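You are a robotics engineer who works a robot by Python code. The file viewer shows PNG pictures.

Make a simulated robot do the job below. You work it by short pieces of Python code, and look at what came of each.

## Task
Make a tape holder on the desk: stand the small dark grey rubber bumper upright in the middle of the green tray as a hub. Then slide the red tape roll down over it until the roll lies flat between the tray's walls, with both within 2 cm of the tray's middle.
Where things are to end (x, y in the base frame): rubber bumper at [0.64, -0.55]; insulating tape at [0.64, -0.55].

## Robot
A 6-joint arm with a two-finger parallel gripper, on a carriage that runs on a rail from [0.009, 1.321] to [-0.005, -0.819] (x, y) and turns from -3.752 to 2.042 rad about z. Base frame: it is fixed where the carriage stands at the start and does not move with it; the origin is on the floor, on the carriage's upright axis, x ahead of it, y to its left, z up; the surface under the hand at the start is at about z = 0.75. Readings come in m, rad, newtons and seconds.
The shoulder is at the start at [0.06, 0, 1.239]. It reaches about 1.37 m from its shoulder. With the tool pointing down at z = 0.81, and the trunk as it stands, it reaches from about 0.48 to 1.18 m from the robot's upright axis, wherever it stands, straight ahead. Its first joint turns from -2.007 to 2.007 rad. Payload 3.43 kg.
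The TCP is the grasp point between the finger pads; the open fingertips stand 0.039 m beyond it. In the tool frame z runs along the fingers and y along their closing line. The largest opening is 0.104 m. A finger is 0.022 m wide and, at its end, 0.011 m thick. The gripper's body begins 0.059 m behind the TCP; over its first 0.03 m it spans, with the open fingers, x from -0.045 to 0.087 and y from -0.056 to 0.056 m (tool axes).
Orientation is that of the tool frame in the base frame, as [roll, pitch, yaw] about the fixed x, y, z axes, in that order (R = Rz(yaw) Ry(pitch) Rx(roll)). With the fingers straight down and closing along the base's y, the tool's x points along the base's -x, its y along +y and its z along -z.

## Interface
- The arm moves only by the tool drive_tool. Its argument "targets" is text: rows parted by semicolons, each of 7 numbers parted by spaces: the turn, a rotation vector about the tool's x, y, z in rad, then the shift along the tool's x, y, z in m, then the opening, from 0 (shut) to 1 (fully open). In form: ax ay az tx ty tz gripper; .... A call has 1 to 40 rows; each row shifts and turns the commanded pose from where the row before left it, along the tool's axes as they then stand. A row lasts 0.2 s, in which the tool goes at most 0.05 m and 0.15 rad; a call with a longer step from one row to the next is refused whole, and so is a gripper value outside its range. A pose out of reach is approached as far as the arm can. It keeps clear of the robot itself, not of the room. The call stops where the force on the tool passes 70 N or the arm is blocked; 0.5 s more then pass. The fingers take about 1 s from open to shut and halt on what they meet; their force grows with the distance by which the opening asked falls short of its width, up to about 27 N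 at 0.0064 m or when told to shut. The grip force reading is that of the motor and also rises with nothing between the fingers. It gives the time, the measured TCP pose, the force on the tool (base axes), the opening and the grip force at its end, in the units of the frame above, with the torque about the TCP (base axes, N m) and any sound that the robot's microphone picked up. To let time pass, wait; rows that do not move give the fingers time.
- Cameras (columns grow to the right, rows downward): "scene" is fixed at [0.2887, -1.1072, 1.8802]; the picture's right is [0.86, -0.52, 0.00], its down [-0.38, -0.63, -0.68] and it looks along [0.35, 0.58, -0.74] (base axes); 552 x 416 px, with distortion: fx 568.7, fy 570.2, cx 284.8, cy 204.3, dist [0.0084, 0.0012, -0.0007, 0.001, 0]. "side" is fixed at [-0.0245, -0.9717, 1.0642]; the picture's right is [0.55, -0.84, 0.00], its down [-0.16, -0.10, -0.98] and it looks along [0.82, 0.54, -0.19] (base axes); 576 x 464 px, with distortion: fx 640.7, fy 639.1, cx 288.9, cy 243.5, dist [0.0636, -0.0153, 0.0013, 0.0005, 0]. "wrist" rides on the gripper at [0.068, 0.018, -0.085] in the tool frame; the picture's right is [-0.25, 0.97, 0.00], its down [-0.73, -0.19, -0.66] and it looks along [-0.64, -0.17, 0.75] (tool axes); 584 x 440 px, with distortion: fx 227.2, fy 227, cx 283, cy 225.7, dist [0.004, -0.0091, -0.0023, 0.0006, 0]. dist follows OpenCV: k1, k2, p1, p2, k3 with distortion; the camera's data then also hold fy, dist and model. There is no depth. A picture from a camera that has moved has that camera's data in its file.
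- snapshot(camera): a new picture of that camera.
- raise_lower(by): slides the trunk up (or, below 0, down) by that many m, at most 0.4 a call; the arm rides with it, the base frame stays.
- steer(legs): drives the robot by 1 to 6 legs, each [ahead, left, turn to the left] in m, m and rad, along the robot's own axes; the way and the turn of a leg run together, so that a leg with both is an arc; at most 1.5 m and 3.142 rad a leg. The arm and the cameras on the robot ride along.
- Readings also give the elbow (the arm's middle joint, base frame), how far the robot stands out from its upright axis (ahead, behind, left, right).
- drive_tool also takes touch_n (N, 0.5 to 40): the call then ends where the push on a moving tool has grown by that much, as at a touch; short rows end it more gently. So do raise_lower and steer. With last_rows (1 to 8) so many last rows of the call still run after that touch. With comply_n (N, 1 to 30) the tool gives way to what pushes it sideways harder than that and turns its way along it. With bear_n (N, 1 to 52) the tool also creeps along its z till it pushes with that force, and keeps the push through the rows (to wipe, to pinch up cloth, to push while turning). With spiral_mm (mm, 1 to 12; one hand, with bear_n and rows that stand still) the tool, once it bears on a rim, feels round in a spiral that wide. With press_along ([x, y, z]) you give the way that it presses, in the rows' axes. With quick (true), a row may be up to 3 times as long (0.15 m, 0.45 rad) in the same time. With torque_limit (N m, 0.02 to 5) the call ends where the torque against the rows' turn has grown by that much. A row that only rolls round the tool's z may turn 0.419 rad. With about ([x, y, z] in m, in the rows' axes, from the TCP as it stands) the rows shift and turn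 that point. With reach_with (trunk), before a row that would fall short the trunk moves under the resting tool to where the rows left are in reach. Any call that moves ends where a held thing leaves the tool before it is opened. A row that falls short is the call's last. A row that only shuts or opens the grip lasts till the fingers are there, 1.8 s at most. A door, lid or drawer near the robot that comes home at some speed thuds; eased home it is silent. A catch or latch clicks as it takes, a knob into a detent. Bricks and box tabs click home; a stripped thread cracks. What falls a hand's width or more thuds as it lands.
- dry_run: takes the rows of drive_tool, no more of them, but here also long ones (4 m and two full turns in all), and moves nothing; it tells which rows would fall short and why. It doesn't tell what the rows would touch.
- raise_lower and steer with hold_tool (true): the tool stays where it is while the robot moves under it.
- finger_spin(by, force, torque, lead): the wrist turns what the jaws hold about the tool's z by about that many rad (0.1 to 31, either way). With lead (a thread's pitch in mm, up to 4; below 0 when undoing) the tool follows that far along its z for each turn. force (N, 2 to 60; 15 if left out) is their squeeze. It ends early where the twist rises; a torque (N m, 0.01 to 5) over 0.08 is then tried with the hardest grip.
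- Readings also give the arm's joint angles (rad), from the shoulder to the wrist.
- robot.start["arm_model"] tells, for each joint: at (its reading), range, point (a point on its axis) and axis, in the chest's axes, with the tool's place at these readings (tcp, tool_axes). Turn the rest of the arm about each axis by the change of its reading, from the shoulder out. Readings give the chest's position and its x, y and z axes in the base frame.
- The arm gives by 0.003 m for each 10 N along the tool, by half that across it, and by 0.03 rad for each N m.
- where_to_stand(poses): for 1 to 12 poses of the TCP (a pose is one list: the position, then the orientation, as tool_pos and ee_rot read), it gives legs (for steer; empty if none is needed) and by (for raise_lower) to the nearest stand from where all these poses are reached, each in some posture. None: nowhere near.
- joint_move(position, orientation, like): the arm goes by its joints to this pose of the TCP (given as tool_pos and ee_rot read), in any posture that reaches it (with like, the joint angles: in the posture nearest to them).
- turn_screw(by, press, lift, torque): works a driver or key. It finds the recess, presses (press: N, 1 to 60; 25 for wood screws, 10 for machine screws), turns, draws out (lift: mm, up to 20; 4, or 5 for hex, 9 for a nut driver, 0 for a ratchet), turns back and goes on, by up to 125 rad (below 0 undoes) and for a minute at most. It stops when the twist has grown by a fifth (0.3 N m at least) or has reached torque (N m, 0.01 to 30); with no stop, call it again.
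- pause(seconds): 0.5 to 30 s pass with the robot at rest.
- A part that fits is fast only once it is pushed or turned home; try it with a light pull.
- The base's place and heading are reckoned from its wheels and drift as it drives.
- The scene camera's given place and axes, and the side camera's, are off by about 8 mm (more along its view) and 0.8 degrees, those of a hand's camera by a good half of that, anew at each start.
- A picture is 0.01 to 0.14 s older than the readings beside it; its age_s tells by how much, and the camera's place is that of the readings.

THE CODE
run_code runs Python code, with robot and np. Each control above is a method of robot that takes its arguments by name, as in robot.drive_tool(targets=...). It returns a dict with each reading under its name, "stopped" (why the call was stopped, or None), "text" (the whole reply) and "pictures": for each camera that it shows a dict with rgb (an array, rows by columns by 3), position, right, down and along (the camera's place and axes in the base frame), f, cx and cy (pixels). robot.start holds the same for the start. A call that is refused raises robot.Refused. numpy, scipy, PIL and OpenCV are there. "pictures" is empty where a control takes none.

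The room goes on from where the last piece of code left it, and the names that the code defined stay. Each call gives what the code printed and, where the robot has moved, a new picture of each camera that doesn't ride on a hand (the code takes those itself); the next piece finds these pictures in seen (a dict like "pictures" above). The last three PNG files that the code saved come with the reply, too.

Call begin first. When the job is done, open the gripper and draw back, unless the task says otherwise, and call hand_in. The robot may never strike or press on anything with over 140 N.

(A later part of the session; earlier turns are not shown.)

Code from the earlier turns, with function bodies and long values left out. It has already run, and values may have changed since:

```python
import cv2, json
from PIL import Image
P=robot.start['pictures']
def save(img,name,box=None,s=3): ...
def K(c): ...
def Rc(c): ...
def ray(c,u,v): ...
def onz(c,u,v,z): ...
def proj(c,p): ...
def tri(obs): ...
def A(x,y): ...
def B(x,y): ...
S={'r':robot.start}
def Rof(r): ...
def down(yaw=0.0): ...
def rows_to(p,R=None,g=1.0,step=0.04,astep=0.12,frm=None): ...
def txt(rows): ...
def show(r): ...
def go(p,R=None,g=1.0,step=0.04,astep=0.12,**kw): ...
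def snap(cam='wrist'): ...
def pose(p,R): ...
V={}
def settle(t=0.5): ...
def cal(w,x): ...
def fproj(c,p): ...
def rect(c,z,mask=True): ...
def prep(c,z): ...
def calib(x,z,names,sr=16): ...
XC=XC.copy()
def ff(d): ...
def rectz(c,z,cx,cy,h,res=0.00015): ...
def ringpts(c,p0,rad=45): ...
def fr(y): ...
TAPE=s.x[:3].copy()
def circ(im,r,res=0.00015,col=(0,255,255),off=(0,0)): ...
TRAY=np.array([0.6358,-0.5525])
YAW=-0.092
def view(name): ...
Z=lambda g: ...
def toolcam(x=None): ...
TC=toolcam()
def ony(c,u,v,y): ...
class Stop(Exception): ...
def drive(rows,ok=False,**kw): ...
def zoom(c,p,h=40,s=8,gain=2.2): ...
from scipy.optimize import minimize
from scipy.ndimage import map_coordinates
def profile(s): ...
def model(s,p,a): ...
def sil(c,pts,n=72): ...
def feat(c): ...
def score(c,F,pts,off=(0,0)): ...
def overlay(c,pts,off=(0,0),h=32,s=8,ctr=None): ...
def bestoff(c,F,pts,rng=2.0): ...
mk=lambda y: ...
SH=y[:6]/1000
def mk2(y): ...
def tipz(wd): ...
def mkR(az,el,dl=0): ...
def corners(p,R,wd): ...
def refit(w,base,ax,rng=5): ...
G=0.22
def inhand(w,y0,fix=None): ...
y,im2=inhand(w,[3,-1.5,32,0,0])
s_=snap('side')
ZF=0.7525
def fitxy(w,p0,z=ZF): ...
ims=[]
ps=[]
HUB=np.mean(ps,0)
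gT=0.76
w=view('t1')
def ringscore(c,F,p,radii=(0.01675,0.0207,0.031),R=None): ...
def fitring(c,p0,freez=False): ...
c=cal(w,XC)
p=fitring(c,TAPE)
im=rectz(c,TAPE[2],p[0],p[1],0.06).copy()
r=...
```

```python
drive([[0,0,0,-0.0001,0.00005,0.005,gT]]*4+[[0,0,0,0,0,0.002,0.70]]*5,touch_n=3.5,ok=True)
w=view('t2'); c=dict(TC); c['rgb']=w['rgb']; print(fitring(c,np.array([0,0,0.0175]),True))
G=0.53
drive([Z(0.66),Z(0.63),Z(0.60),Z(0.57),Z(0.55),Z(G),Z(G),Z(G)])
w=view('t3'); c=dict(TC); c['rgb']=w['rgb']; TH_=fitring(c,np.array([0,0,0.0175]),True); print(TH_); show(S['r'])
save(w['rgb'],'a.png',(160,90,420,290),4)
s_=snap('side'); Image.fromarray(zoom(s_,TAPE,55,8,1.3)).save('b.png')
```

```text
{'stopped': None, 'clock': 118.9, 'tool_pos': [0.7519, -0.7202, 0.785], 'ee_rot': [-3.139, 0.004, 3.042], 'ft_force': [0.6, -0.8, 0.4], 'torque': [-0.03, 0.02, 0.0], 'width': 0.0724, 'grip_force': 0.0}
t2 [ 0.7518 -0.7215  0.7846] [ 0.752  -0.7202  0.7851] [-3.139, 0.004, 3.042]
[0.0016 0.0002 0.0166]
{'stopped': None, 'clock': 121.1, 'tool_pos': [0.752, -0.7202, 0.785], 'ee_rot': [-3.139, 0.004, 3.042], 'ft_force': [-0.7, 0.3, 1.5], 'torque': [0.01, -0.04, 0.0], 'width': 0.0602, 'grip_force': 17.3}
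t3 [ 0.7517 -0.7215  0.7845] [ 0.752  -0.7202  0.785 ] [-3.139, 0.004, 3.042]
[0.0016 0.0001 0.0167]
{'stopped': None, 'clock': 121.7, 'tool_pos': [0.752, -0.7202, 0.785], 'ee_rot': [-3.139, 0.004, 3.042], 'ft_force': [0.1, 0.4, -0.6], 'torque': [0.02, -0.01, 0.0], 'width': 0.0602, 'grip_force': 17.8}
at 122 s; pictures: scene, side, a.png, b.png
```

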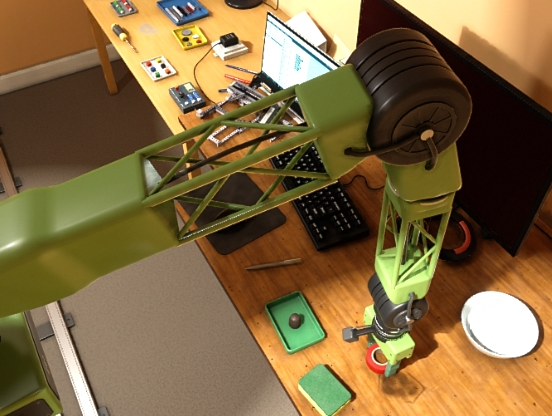

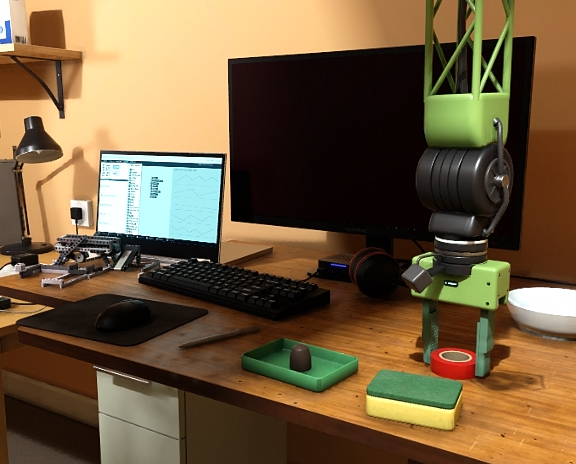

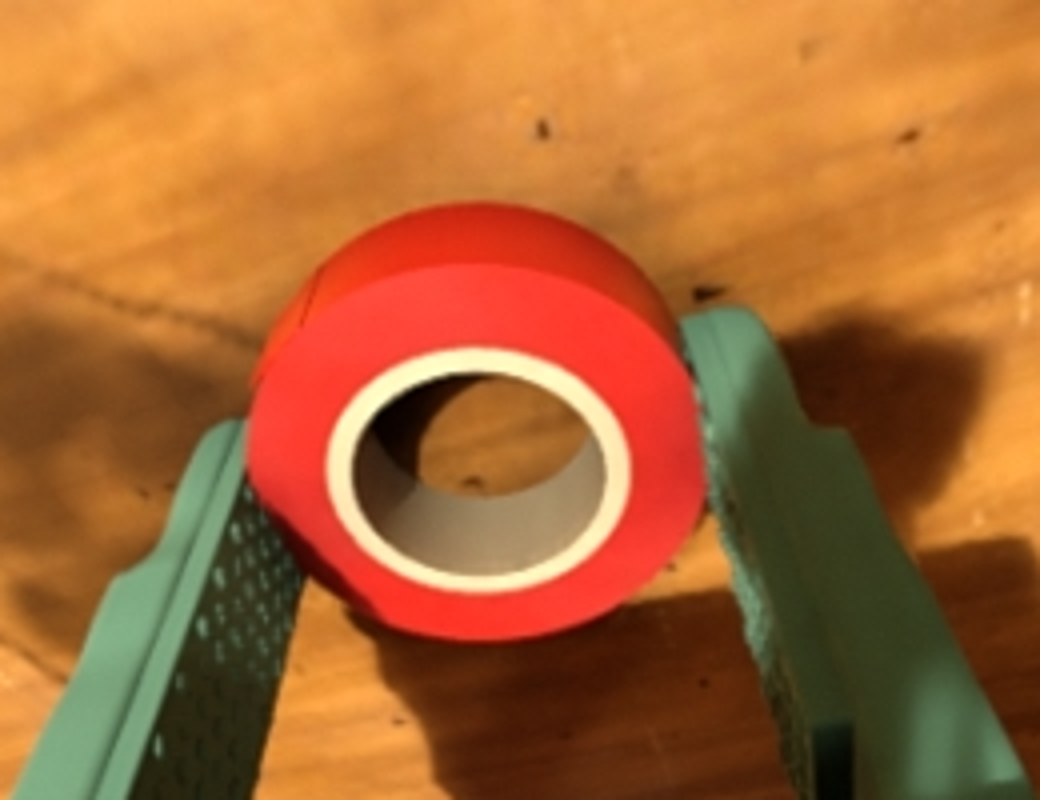

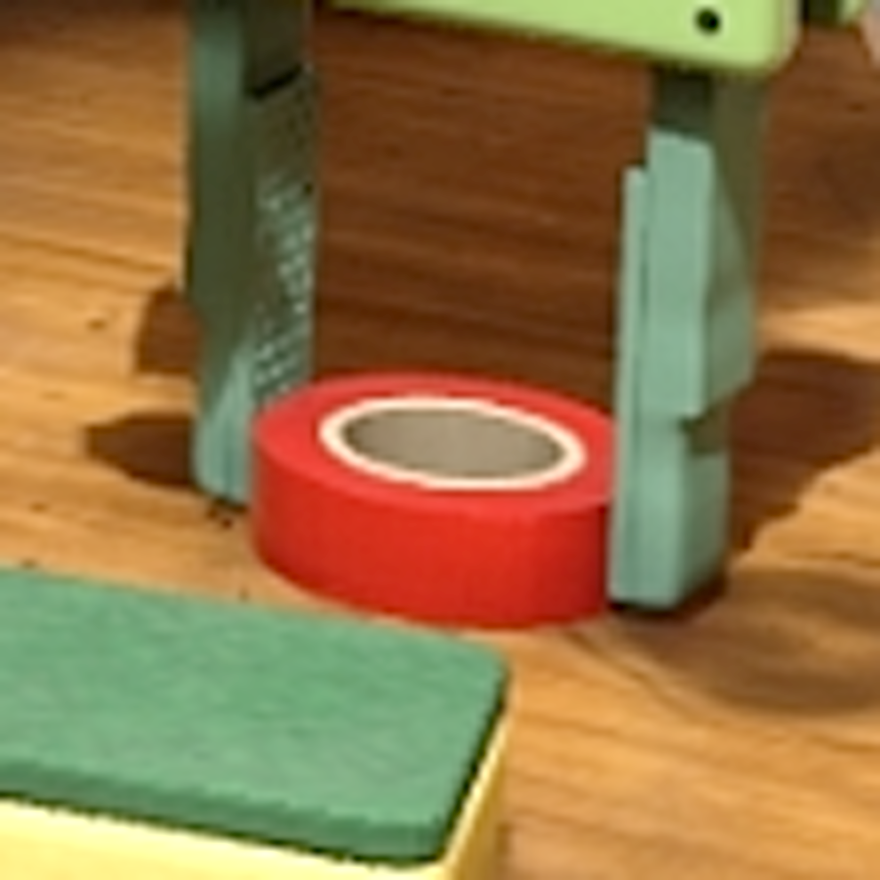

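```python
G=0.52
drive([Z(G)]*2+[[0,0,0,0,0,-0.003,G]]*3)
w=view('t4'); c=dict(TC); c['rgb']=w['rgb']; print(fitring(c,TH_,True))
go([0.74,-0.62,0.797],down(YAW),g=G,step=0.007)
w=view('t5'); c=dict(TC); c['rgb']=w['rgb']; print(fitring(c,TH_,True))
go([0.74,-0.62,0.834],down(YAW),g=G,step=0.007)
TT=np.r_[HUB,0]-down(YAW).apply([TH_[0],TH_[1],0]); print(TT)
go([TT[0],TT[1],0.834],down(YAW),g=G,step=0.007)
w=view('t6'); c=dict(TC); c['rgb']=w['rgb']; TH_=fitring(c,TH_,True); print(TH_); show(S['r'])
Image.fromarray(overlay(cal(w,XC),model(SH,np.r_[HUB,ZF],[0,0,1]),h=80,s=6)).save('a.png')
s_=snap('side'); Image.fromarray(zoom(s_,[*HUB,0.785],65,7,1.3)).save('b.png')
```

```text
{'stopped': None, 'clock': 123.1, 'tool_pos': [0.7506, -0.7198, 0.7933], 'ee_rot': [-3.139, 0.004, 3.042], 'ft_force': [0.1, 0.2, -0.3], 'torque': [0.0, 0.0, -0.01], 'width': 0.0602, 'grip_force': 17.4}
t4 [ 0.7516 -0.7205  0.7929] [ 0.7508 -0.7199  0.7932] [-3.139, 0.004, 3.042]
[0.0016 0.     0.0167]
{'stopped': None, 'clock': 127.0, 'tool_pos': [0.7403, -0.6201, 0.7993], 'ee_rot': [-3.141, -0.003, 3.051], 'ft_force': [0.0, -0.3, 0.9], 'torque': [-0.01, 0.03, 0.01], 'width': 0.0602, 'grip_force': 17.3}
t5 [ 0.7405 -0.6193  0.7993] [ 0.7405 -0.6199  0.7993] [-3.141, -0.003, 3.051]
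[0.0015 0.     0.0168]
{'stopped': None, 'clock': 129.0, 'tool_pos': [0.7406, -0.6192, 0.833], 'ee_rot': [3.14, -0.003, 3.051], 'ft_force': [-0.6, 1.2, -1.3], 'torque': [-0.01, -0.02, -0.06], 'width': 0.0602, 'grip_force': 17.5}
[ 0.6407 -0.5553  0.    ]
{'stopped': None, 'clock': 132.8, 'tool_pos': [0.6381, -0.5562, 0.8338], 'ee_rot': [-3.14, 0.003, 3.051], 'ft_force': [0.5, 0.0, -1.1], 'torque': [-0.01, -0.02, 0.0], 'width': 0.0602, 'grip_force': 17.2}
t6 [ 0.6395 -0.5557  0.8341] [ 0.6382 -0.556   0.8336] [-3.14, 0.003, 3.051]
[ 0.0015 -0.      0.0168]
{'stopped': None, 'clock': 133.3, 'tool_pos': [0.6382, -0.556, 0.8336], 'ee_rot': [-3.14, 0.003, 3.051], 'ft_force': [-1.3, -0.3, 0.1], 'torque': [0.03, -0.01, -0.02], 'width': 0.0602, 'grip_force': 17.0}
at 133 s; pictures: scene, side, a.png, b.png
```

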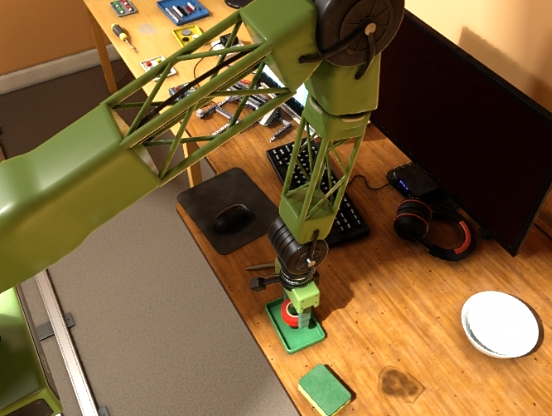

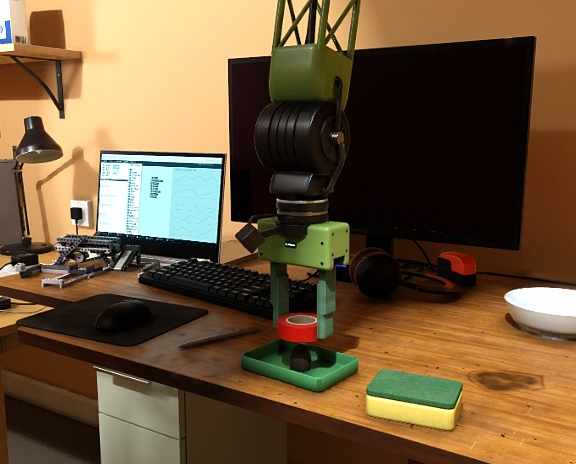

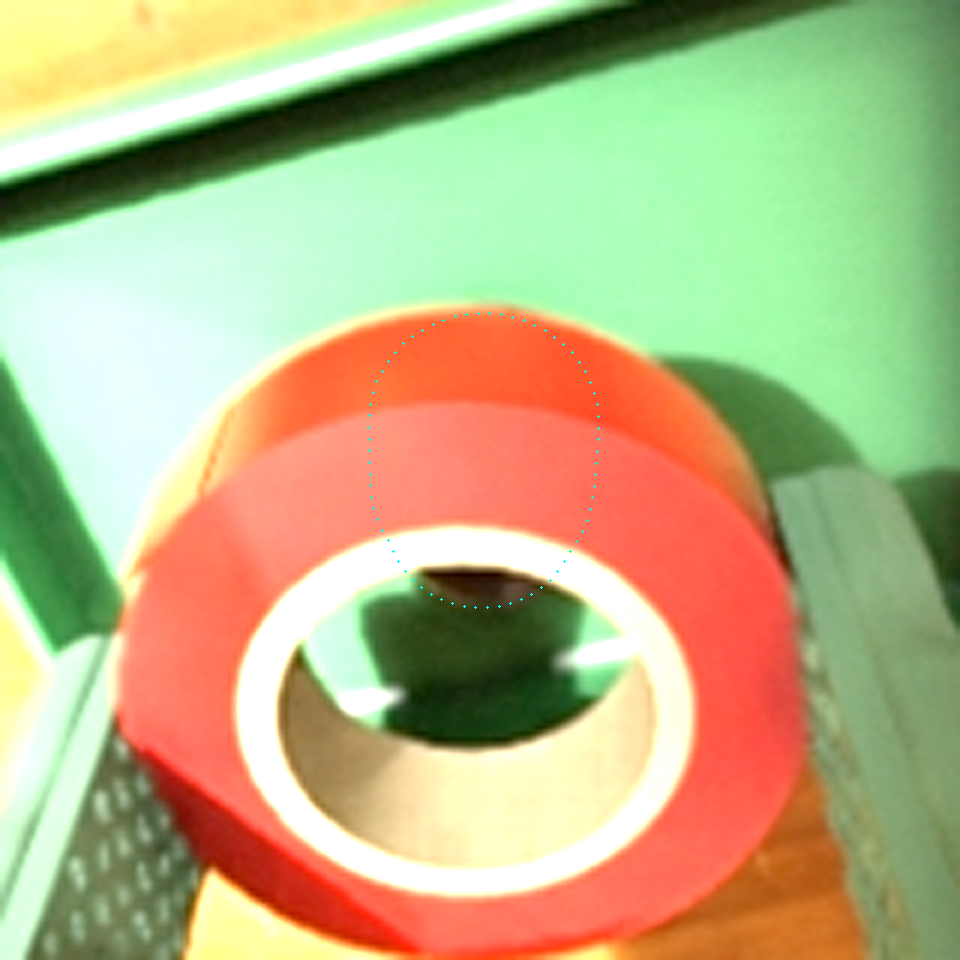

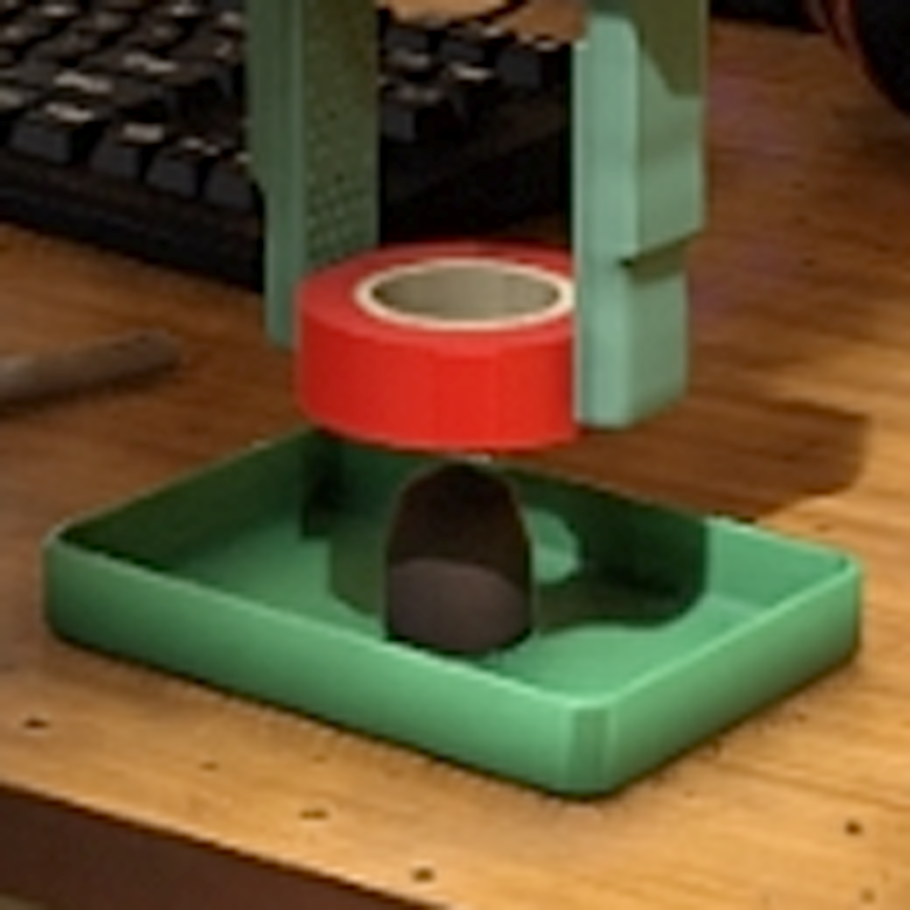

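```python
drive([[0,0,0,0,0.0006,0.003,G]]*2+[[0,0,0,0,0,0.003,G]]*6,touch_n=3,ok=True)
w=view('t7'); c=dict(TC); c['rgb']=w['rgb']; print(fitring(c,TH_,True)); show(S['r'])
hc=w['tp']+w['tR'].apply(TH_); print('hole',hc)
Image.fromarray(overlay(cal(w,XC),model(SH,np.r_[hc[:2],ZF],[0,0,1]),h=60,s=8,ctr=hc)).save('a.png')
s_=snap('side'); Image.fromarray(zoom(s_,[*HUB,0.785],65,7,1.3)).save('b.png')
```

```text
{'stopped': None, 'clock': 135.3, 'tool_pos': [0.64, -0.5554, 0.8088], 'ee_rot': [-3.14, 0.003, 3.051], 'ft_force': [-0.6, 0.6, -0.6], 'torque': [0.0, 0.0, 0.0], 'width': 0.0602, 'grip_force': 17.1}
t7 [ 0.6396 -0.5552  0.8099] [ 0.6398 -0.5553  0.8089] [-3.14, 0.003, 3.051]
[ 0.0015 -0.      0.0169]
{'stopped': None, 'clock': 135.8, 'tool_pos': [0.6398, -0.5553, 0.8089], 'ee_rot': [-3.14, 0.003, 3.051], 'ft_force': [0.9, -0.2, -0.9], 'torque': [0.0, -0.03, 0.03], 'width': 0.0602, 'grip_force': 17.8}
hole [ 0.6382 -0.5551  0.7931]
at 136 s; pictures: scene, side, a.png, b.png
```

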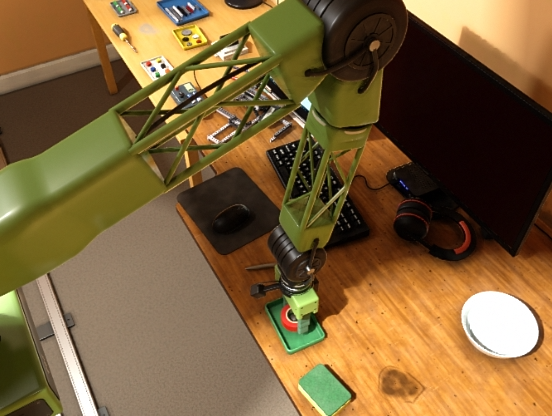

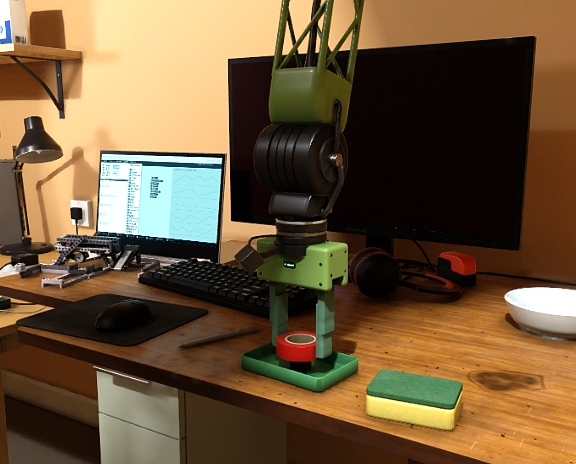

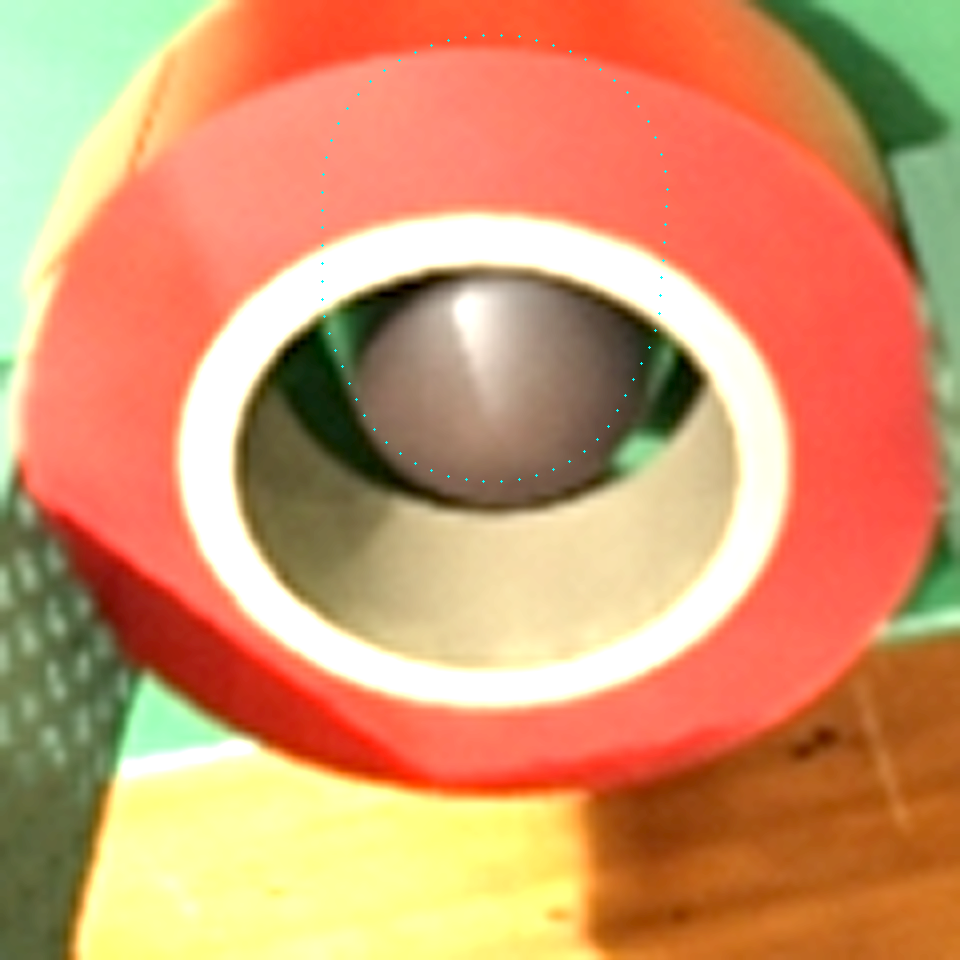

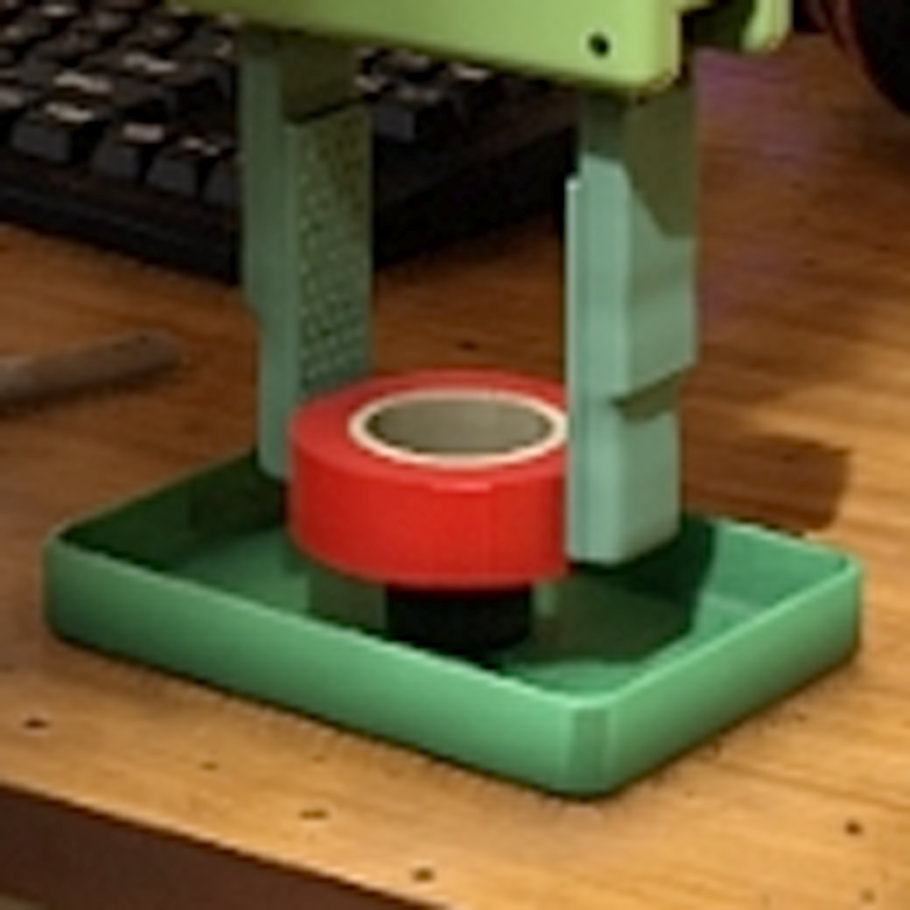

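```python
r=drive([[0,0,0,-0.0006,0.0003,0.002,G]]*2+[[0,0,0,0,0,0.002,G]]*4,touch_n=3,ok=True)
w=view('t8'); hc=w['tp']+w['tR'].apply(TH_); print('hole',hc)
im1=overlay(cal(w,XC),model(SH,np.r_[hc[:2],ZF],[0,0,1]),h=60,s=7,ctr=hc)
if not r['stopped']:
    r=drive([[0,0,0,0,0,0.0015,G]]*4+[[0,0,0,0,0,0.0008,G]]*10,touch_n=4,ok=True)
w=view('t9'); c=dict(TC); c['rgb']=w['rgb']; t=fitring(c,TH_,True); print(t); show(S['r'])
hc=w['tp']+w['tR'].apply(t); print('hole',hc)
Image.fromarray(np.hstack([im1,overlay(cal(w,XC),model(SH,np.r_[hc[:2],ZF],[0,0,1]),h=60,s=7,ctr=hc)])).save('a.png')
s_=snap('side'); Image.fromarray(zoom(s_,[*HUB,0.785],65,7,1.3)).save('b.png')
```

```text
{'stopped': None, 'clock': 137.4, 'tool_pos': [0.6405, -0.5536, 0.7976], 'ee_rot': [-3.14, 0.003, 3.051], 'ft_force': [0.0, -0.5, 0.2], 'torque': [-0.03, 0.01, -0.03], 'width': 0.0602, 'grip_force': 17.3}
t8 [ 0.6394 -0.5537  0.798 ] [ 0.6405 -0.5536  0.7977] [-3.14, 0.003, 3.051]
hole [ 0.6379 -0.5536  0.7811]
{'stopped': "stopped in row 9: the force on the tool changed by as much as was asked; the commanded pose now lies on the row's line, as far along as the tool got", 'clock': 140.2, 'tool_pos': [0.64, -0.5544, 0.7884], 'ee_rot': [-3.14, 0.003, 3.051], 'ft_force': [-0.5, -0.2, -0.2], 'torque': [-0.03, 0.02, 0.01], 'width': 0.0602, 'grip_force': 17.0}
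t9 [ 0.6411 -0.5551  0.7881] [ 0.64   -0.5544  0.7884] [-3.14, 0.003, 3.051]
[ 0.0015 -0.0001  0.0169]
{'stopped': None, 'clock': 140.8, 'tool_pos': [0.64, -0.5544, 0.7884], 'ee_rot': [-3.14, 0.003, 3.051], 'ft_force': [-0.1, 0.7, -0.6], 'torque': [-0.02, 0.02, 0.0], 'width': 0.0602, 'grip_force': 17.0}
hole [ 0.6397 -0.5551  0.7712]
at 141 s; pictures: scene, side, a.png, b.png
```

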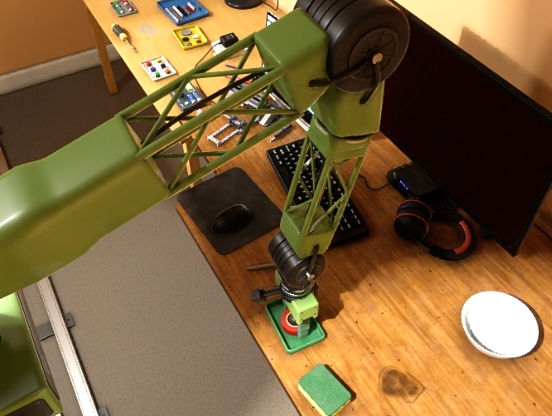

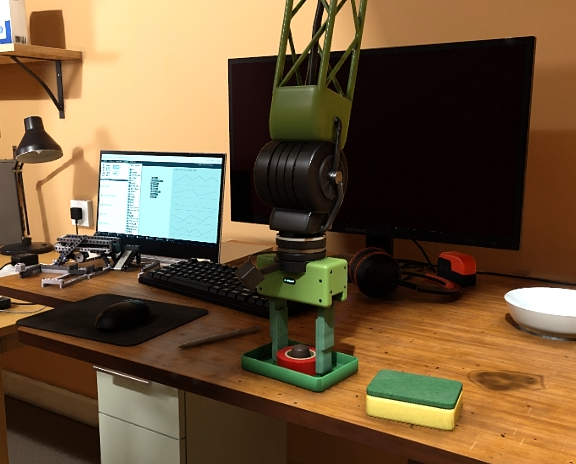

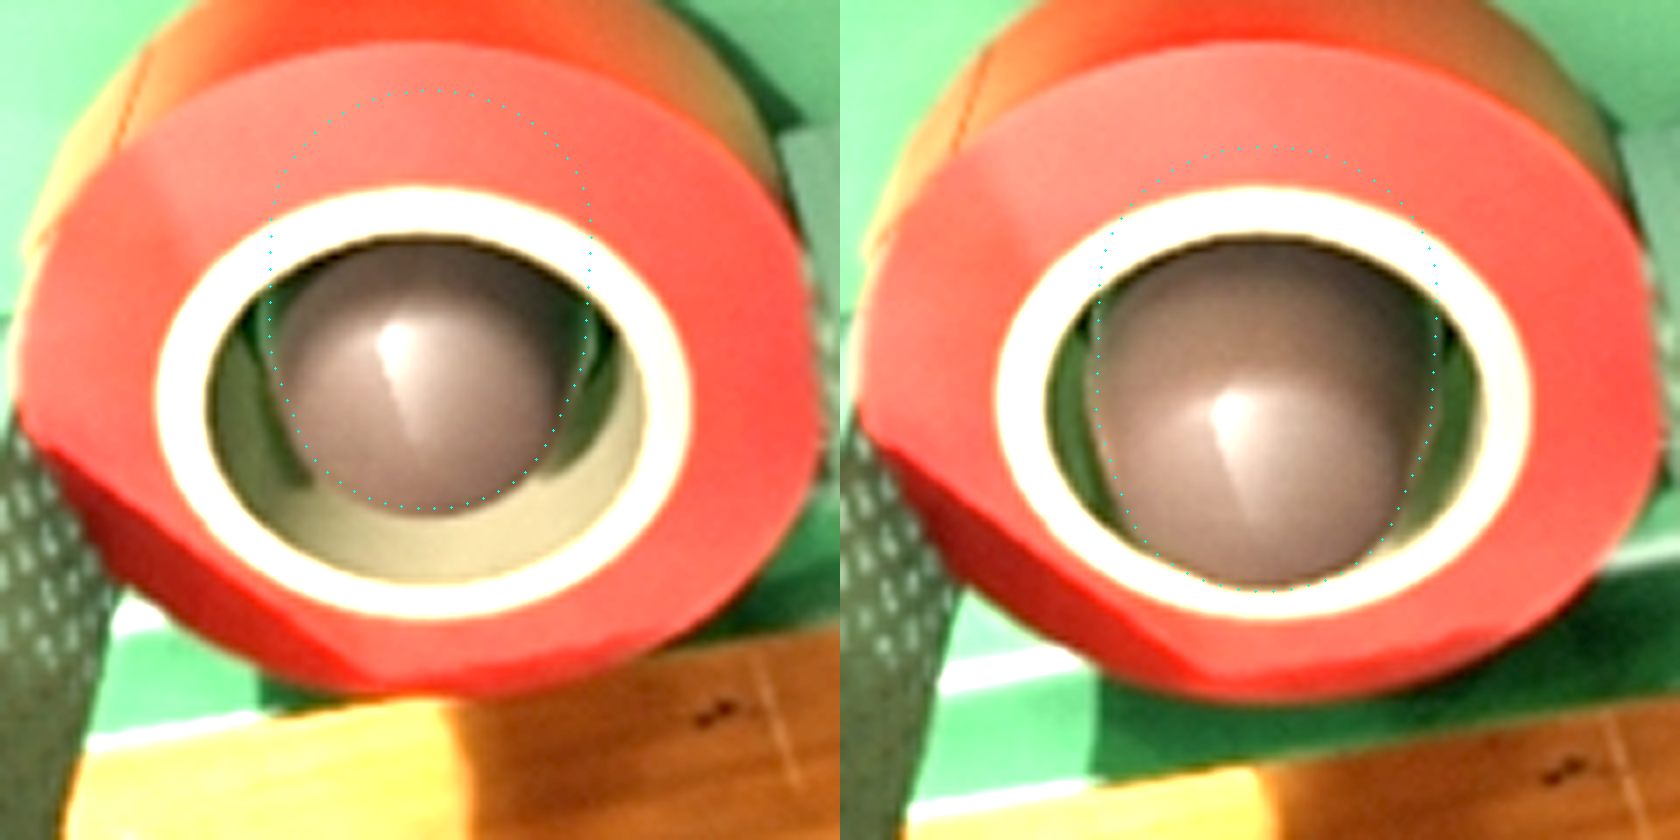

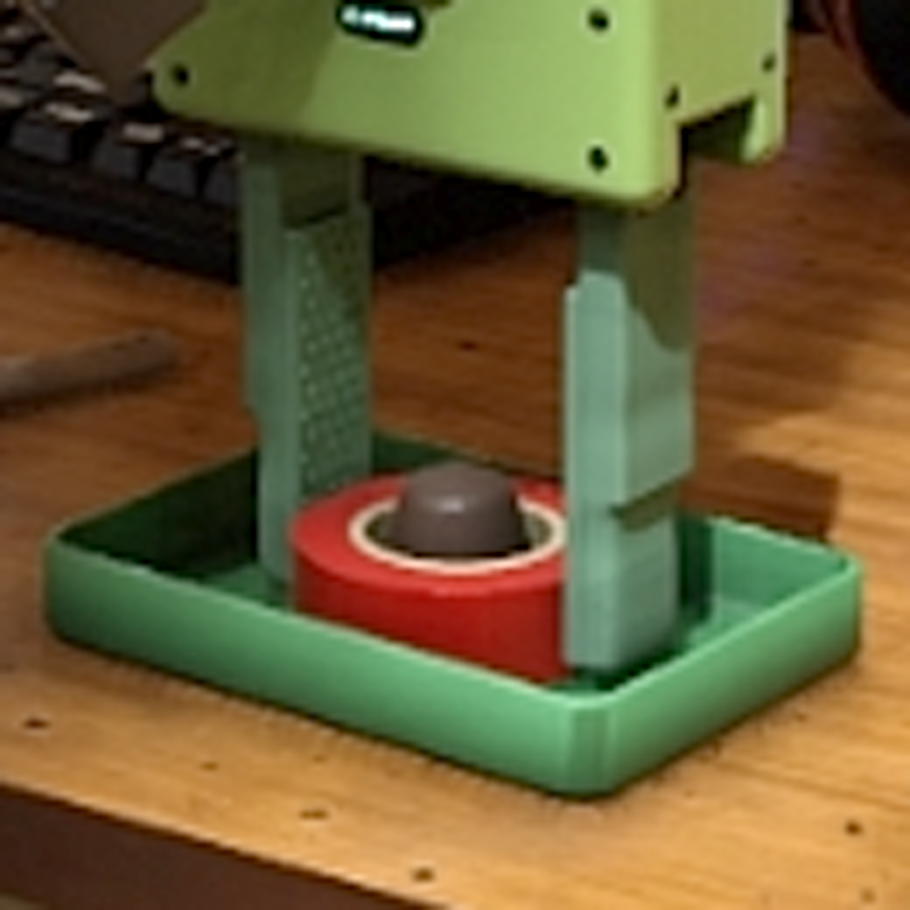

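```python
drive([Z(0.57),Z(0.61),Z(0.65),Z(0.69),Z(0.69),Z(0.69)],ok=True)
drive([[0,0,0,0,0,-0.004,0.69]]*7+[[0,0,0,0,0,-0.015,0.69]]*4)
go([0.64,-0.555,0.88],down(YAW),g=1.0)
w=view('z1'); c=cal(w,XC); p=fitring(c,np.r_[HUB,0.7714],True); print('tape top',p)
im=rectz(c,0.7705,*p[:2],0.08).copy(); circ(im,0.031); Image.fromarray(im).save('a.png')
go([0.70,-0.50,1.03],down(0),g=1.0)
settle(2); show(S['r'])
s_=snap('side'); Image.fromarray(zoom(s_,[*HUB,0.77],75,6,1.3)).save('b.png')
s2=snap('scene')
Image.fromarray(cv2.resize(np.hstack([P['scene']['rgb'][120:416,160:552],s2['rgb'][120:416,160:552]]),None,fx=2.3,fy=2.3,interpolation=cv2.INTER_CUBIC)).save('c.png')
```

```text
{'stopped': None, 'clock': 142.5, 'tool_pos': [0.64, -0.5544, 0.7884], 'ee_rot': [-3.14, 0.003, 3.051], 'ft_force': [-0.3, 0.1, 0.6], 'torque': [0.01, 0.01, -0.03], 'width': 0.0716, 'grip_force': 0.0}
{'stopped': None, 'clock': 145.2, 'tool_pos': [0.637, -0.5532, 0.8755], 'ee_rot': [-3.14, 0.003, 3.051], 'ft_force': [0.0, 0.2, -0.7], 'torque': [-0.01, -0.01, 0.03], 'width': 0.0716, 'grip_force': 0.1}
{'stopped': None, 'clock': 145.7, 'tool_pos': [0.6426, -0.5558, 0.88], 'ee_rot': [-3.14, 0.003, 3.051], 'ft_force': [0.5, 0.8, 0.3], 'torque': [-0.02, -0.01, 0.01], 'width': 0.1035, 'grip_force': 0.1}
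z1 [ 0.6421 -0.5564  0.8805] [ 0.6421 -0.5565  0.881 ] [-3.14, 0.003, 3.051]
tape top [ 0.6392 -0.5541  0.7722]
{'stopped': None, 'clock': 147.7, 'tool_pos': [0.7008, -0.5002, 1.0315], 'ee_rot': [-3.14, -0.002, 3.137], 'ft_force': [0.0, 0.1, -0.3], 'torque': [-0.02, -0.01, 0.02], 'width': 0.1035, 'grip_force': 0.0}
{'stopped': None, 'clock': 149.7, 'tool_pos': [0.7009, -0.4989, 1.0311], 'ee_rot': [3.141, 0.0, 3.137], 'ft_force': [0.1, 0.0, -0.7], 'torque': [-0.02, 0.02, 0.01], 'width': 0.1035, 'grip_force': 0.1}
at 150 s; pictures: scene, side, a.png, b.png, c.png
```

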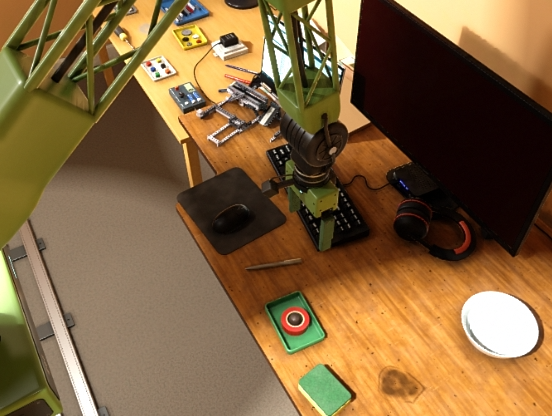

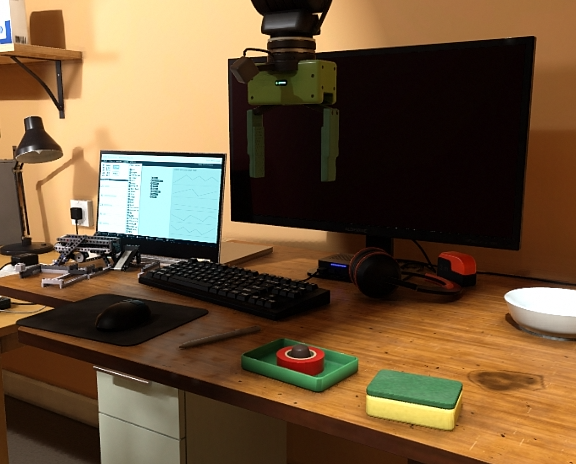

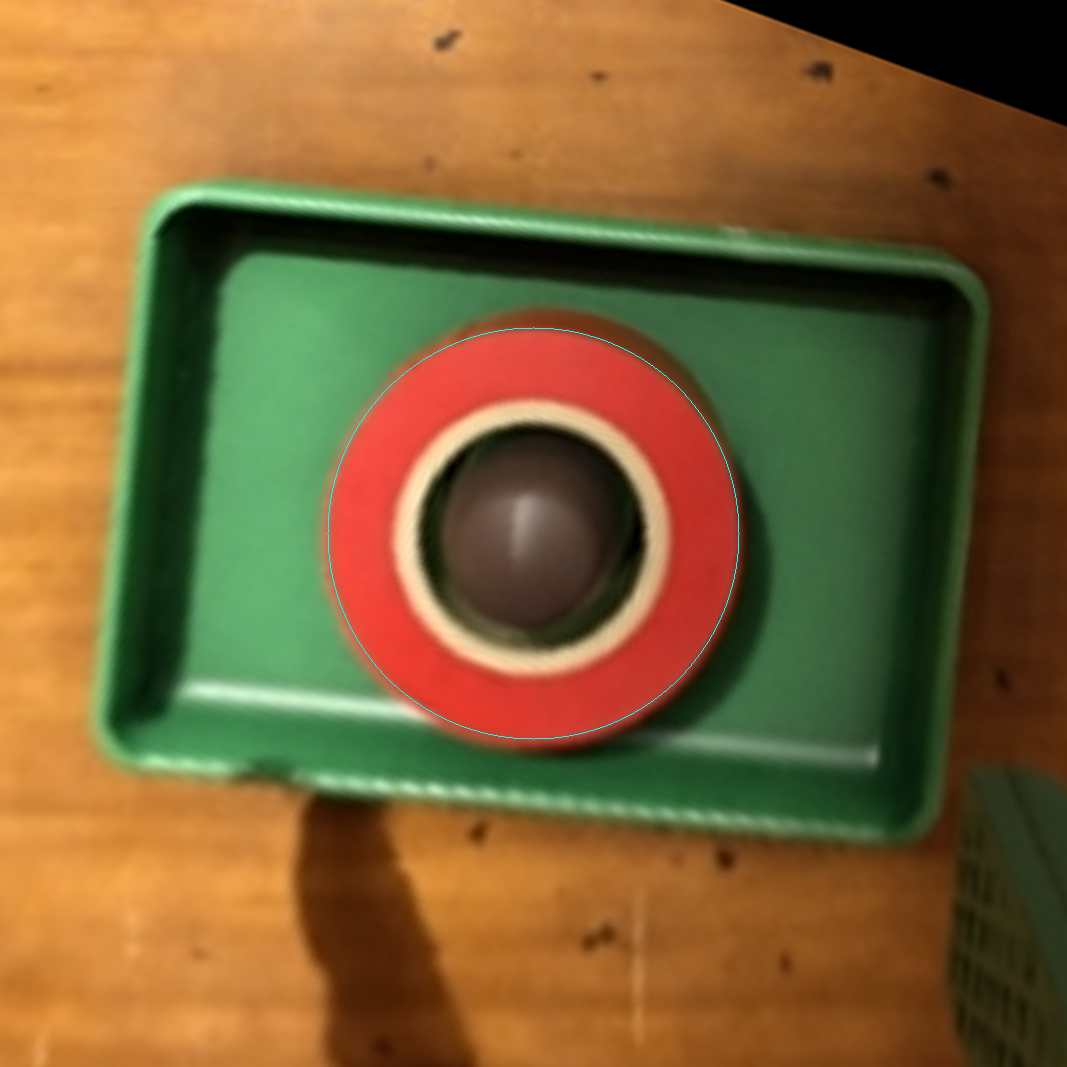

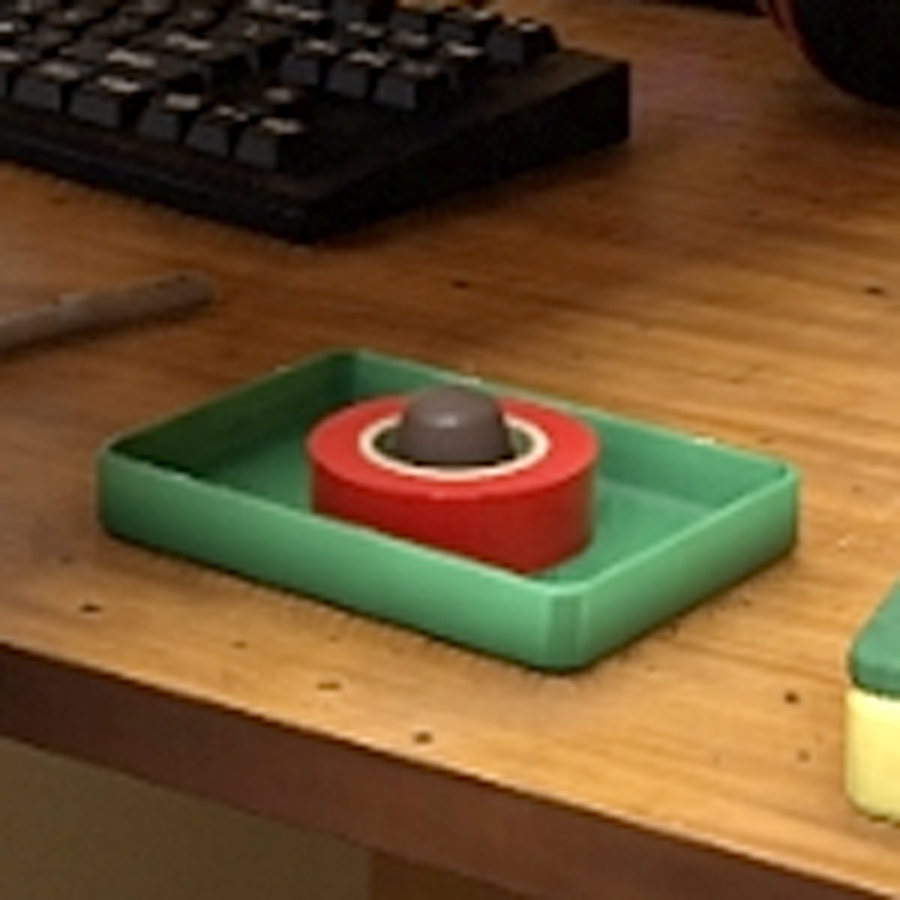

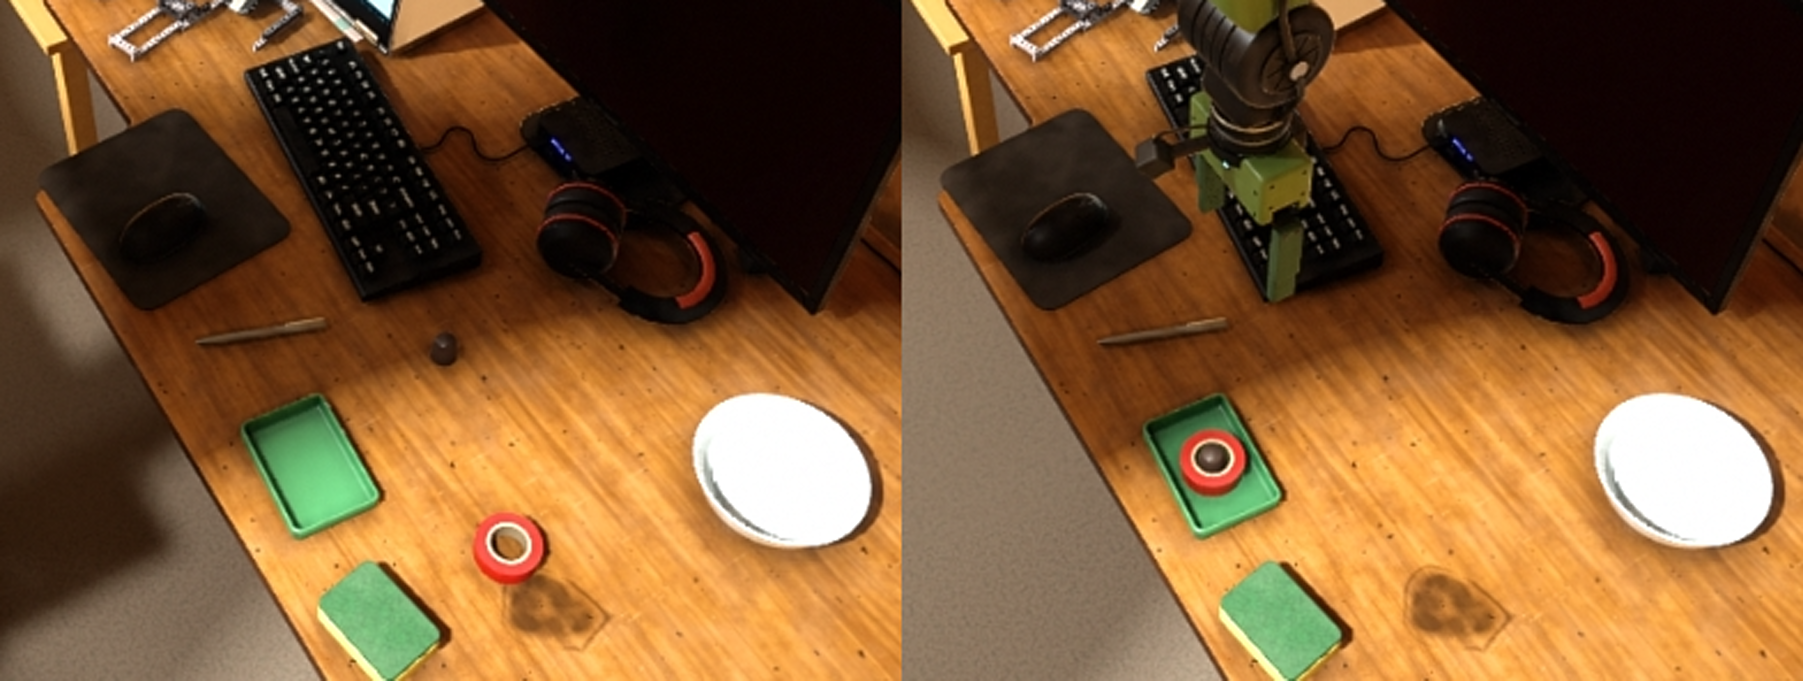

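Request:
hand_in()

```text
Handed in.
```

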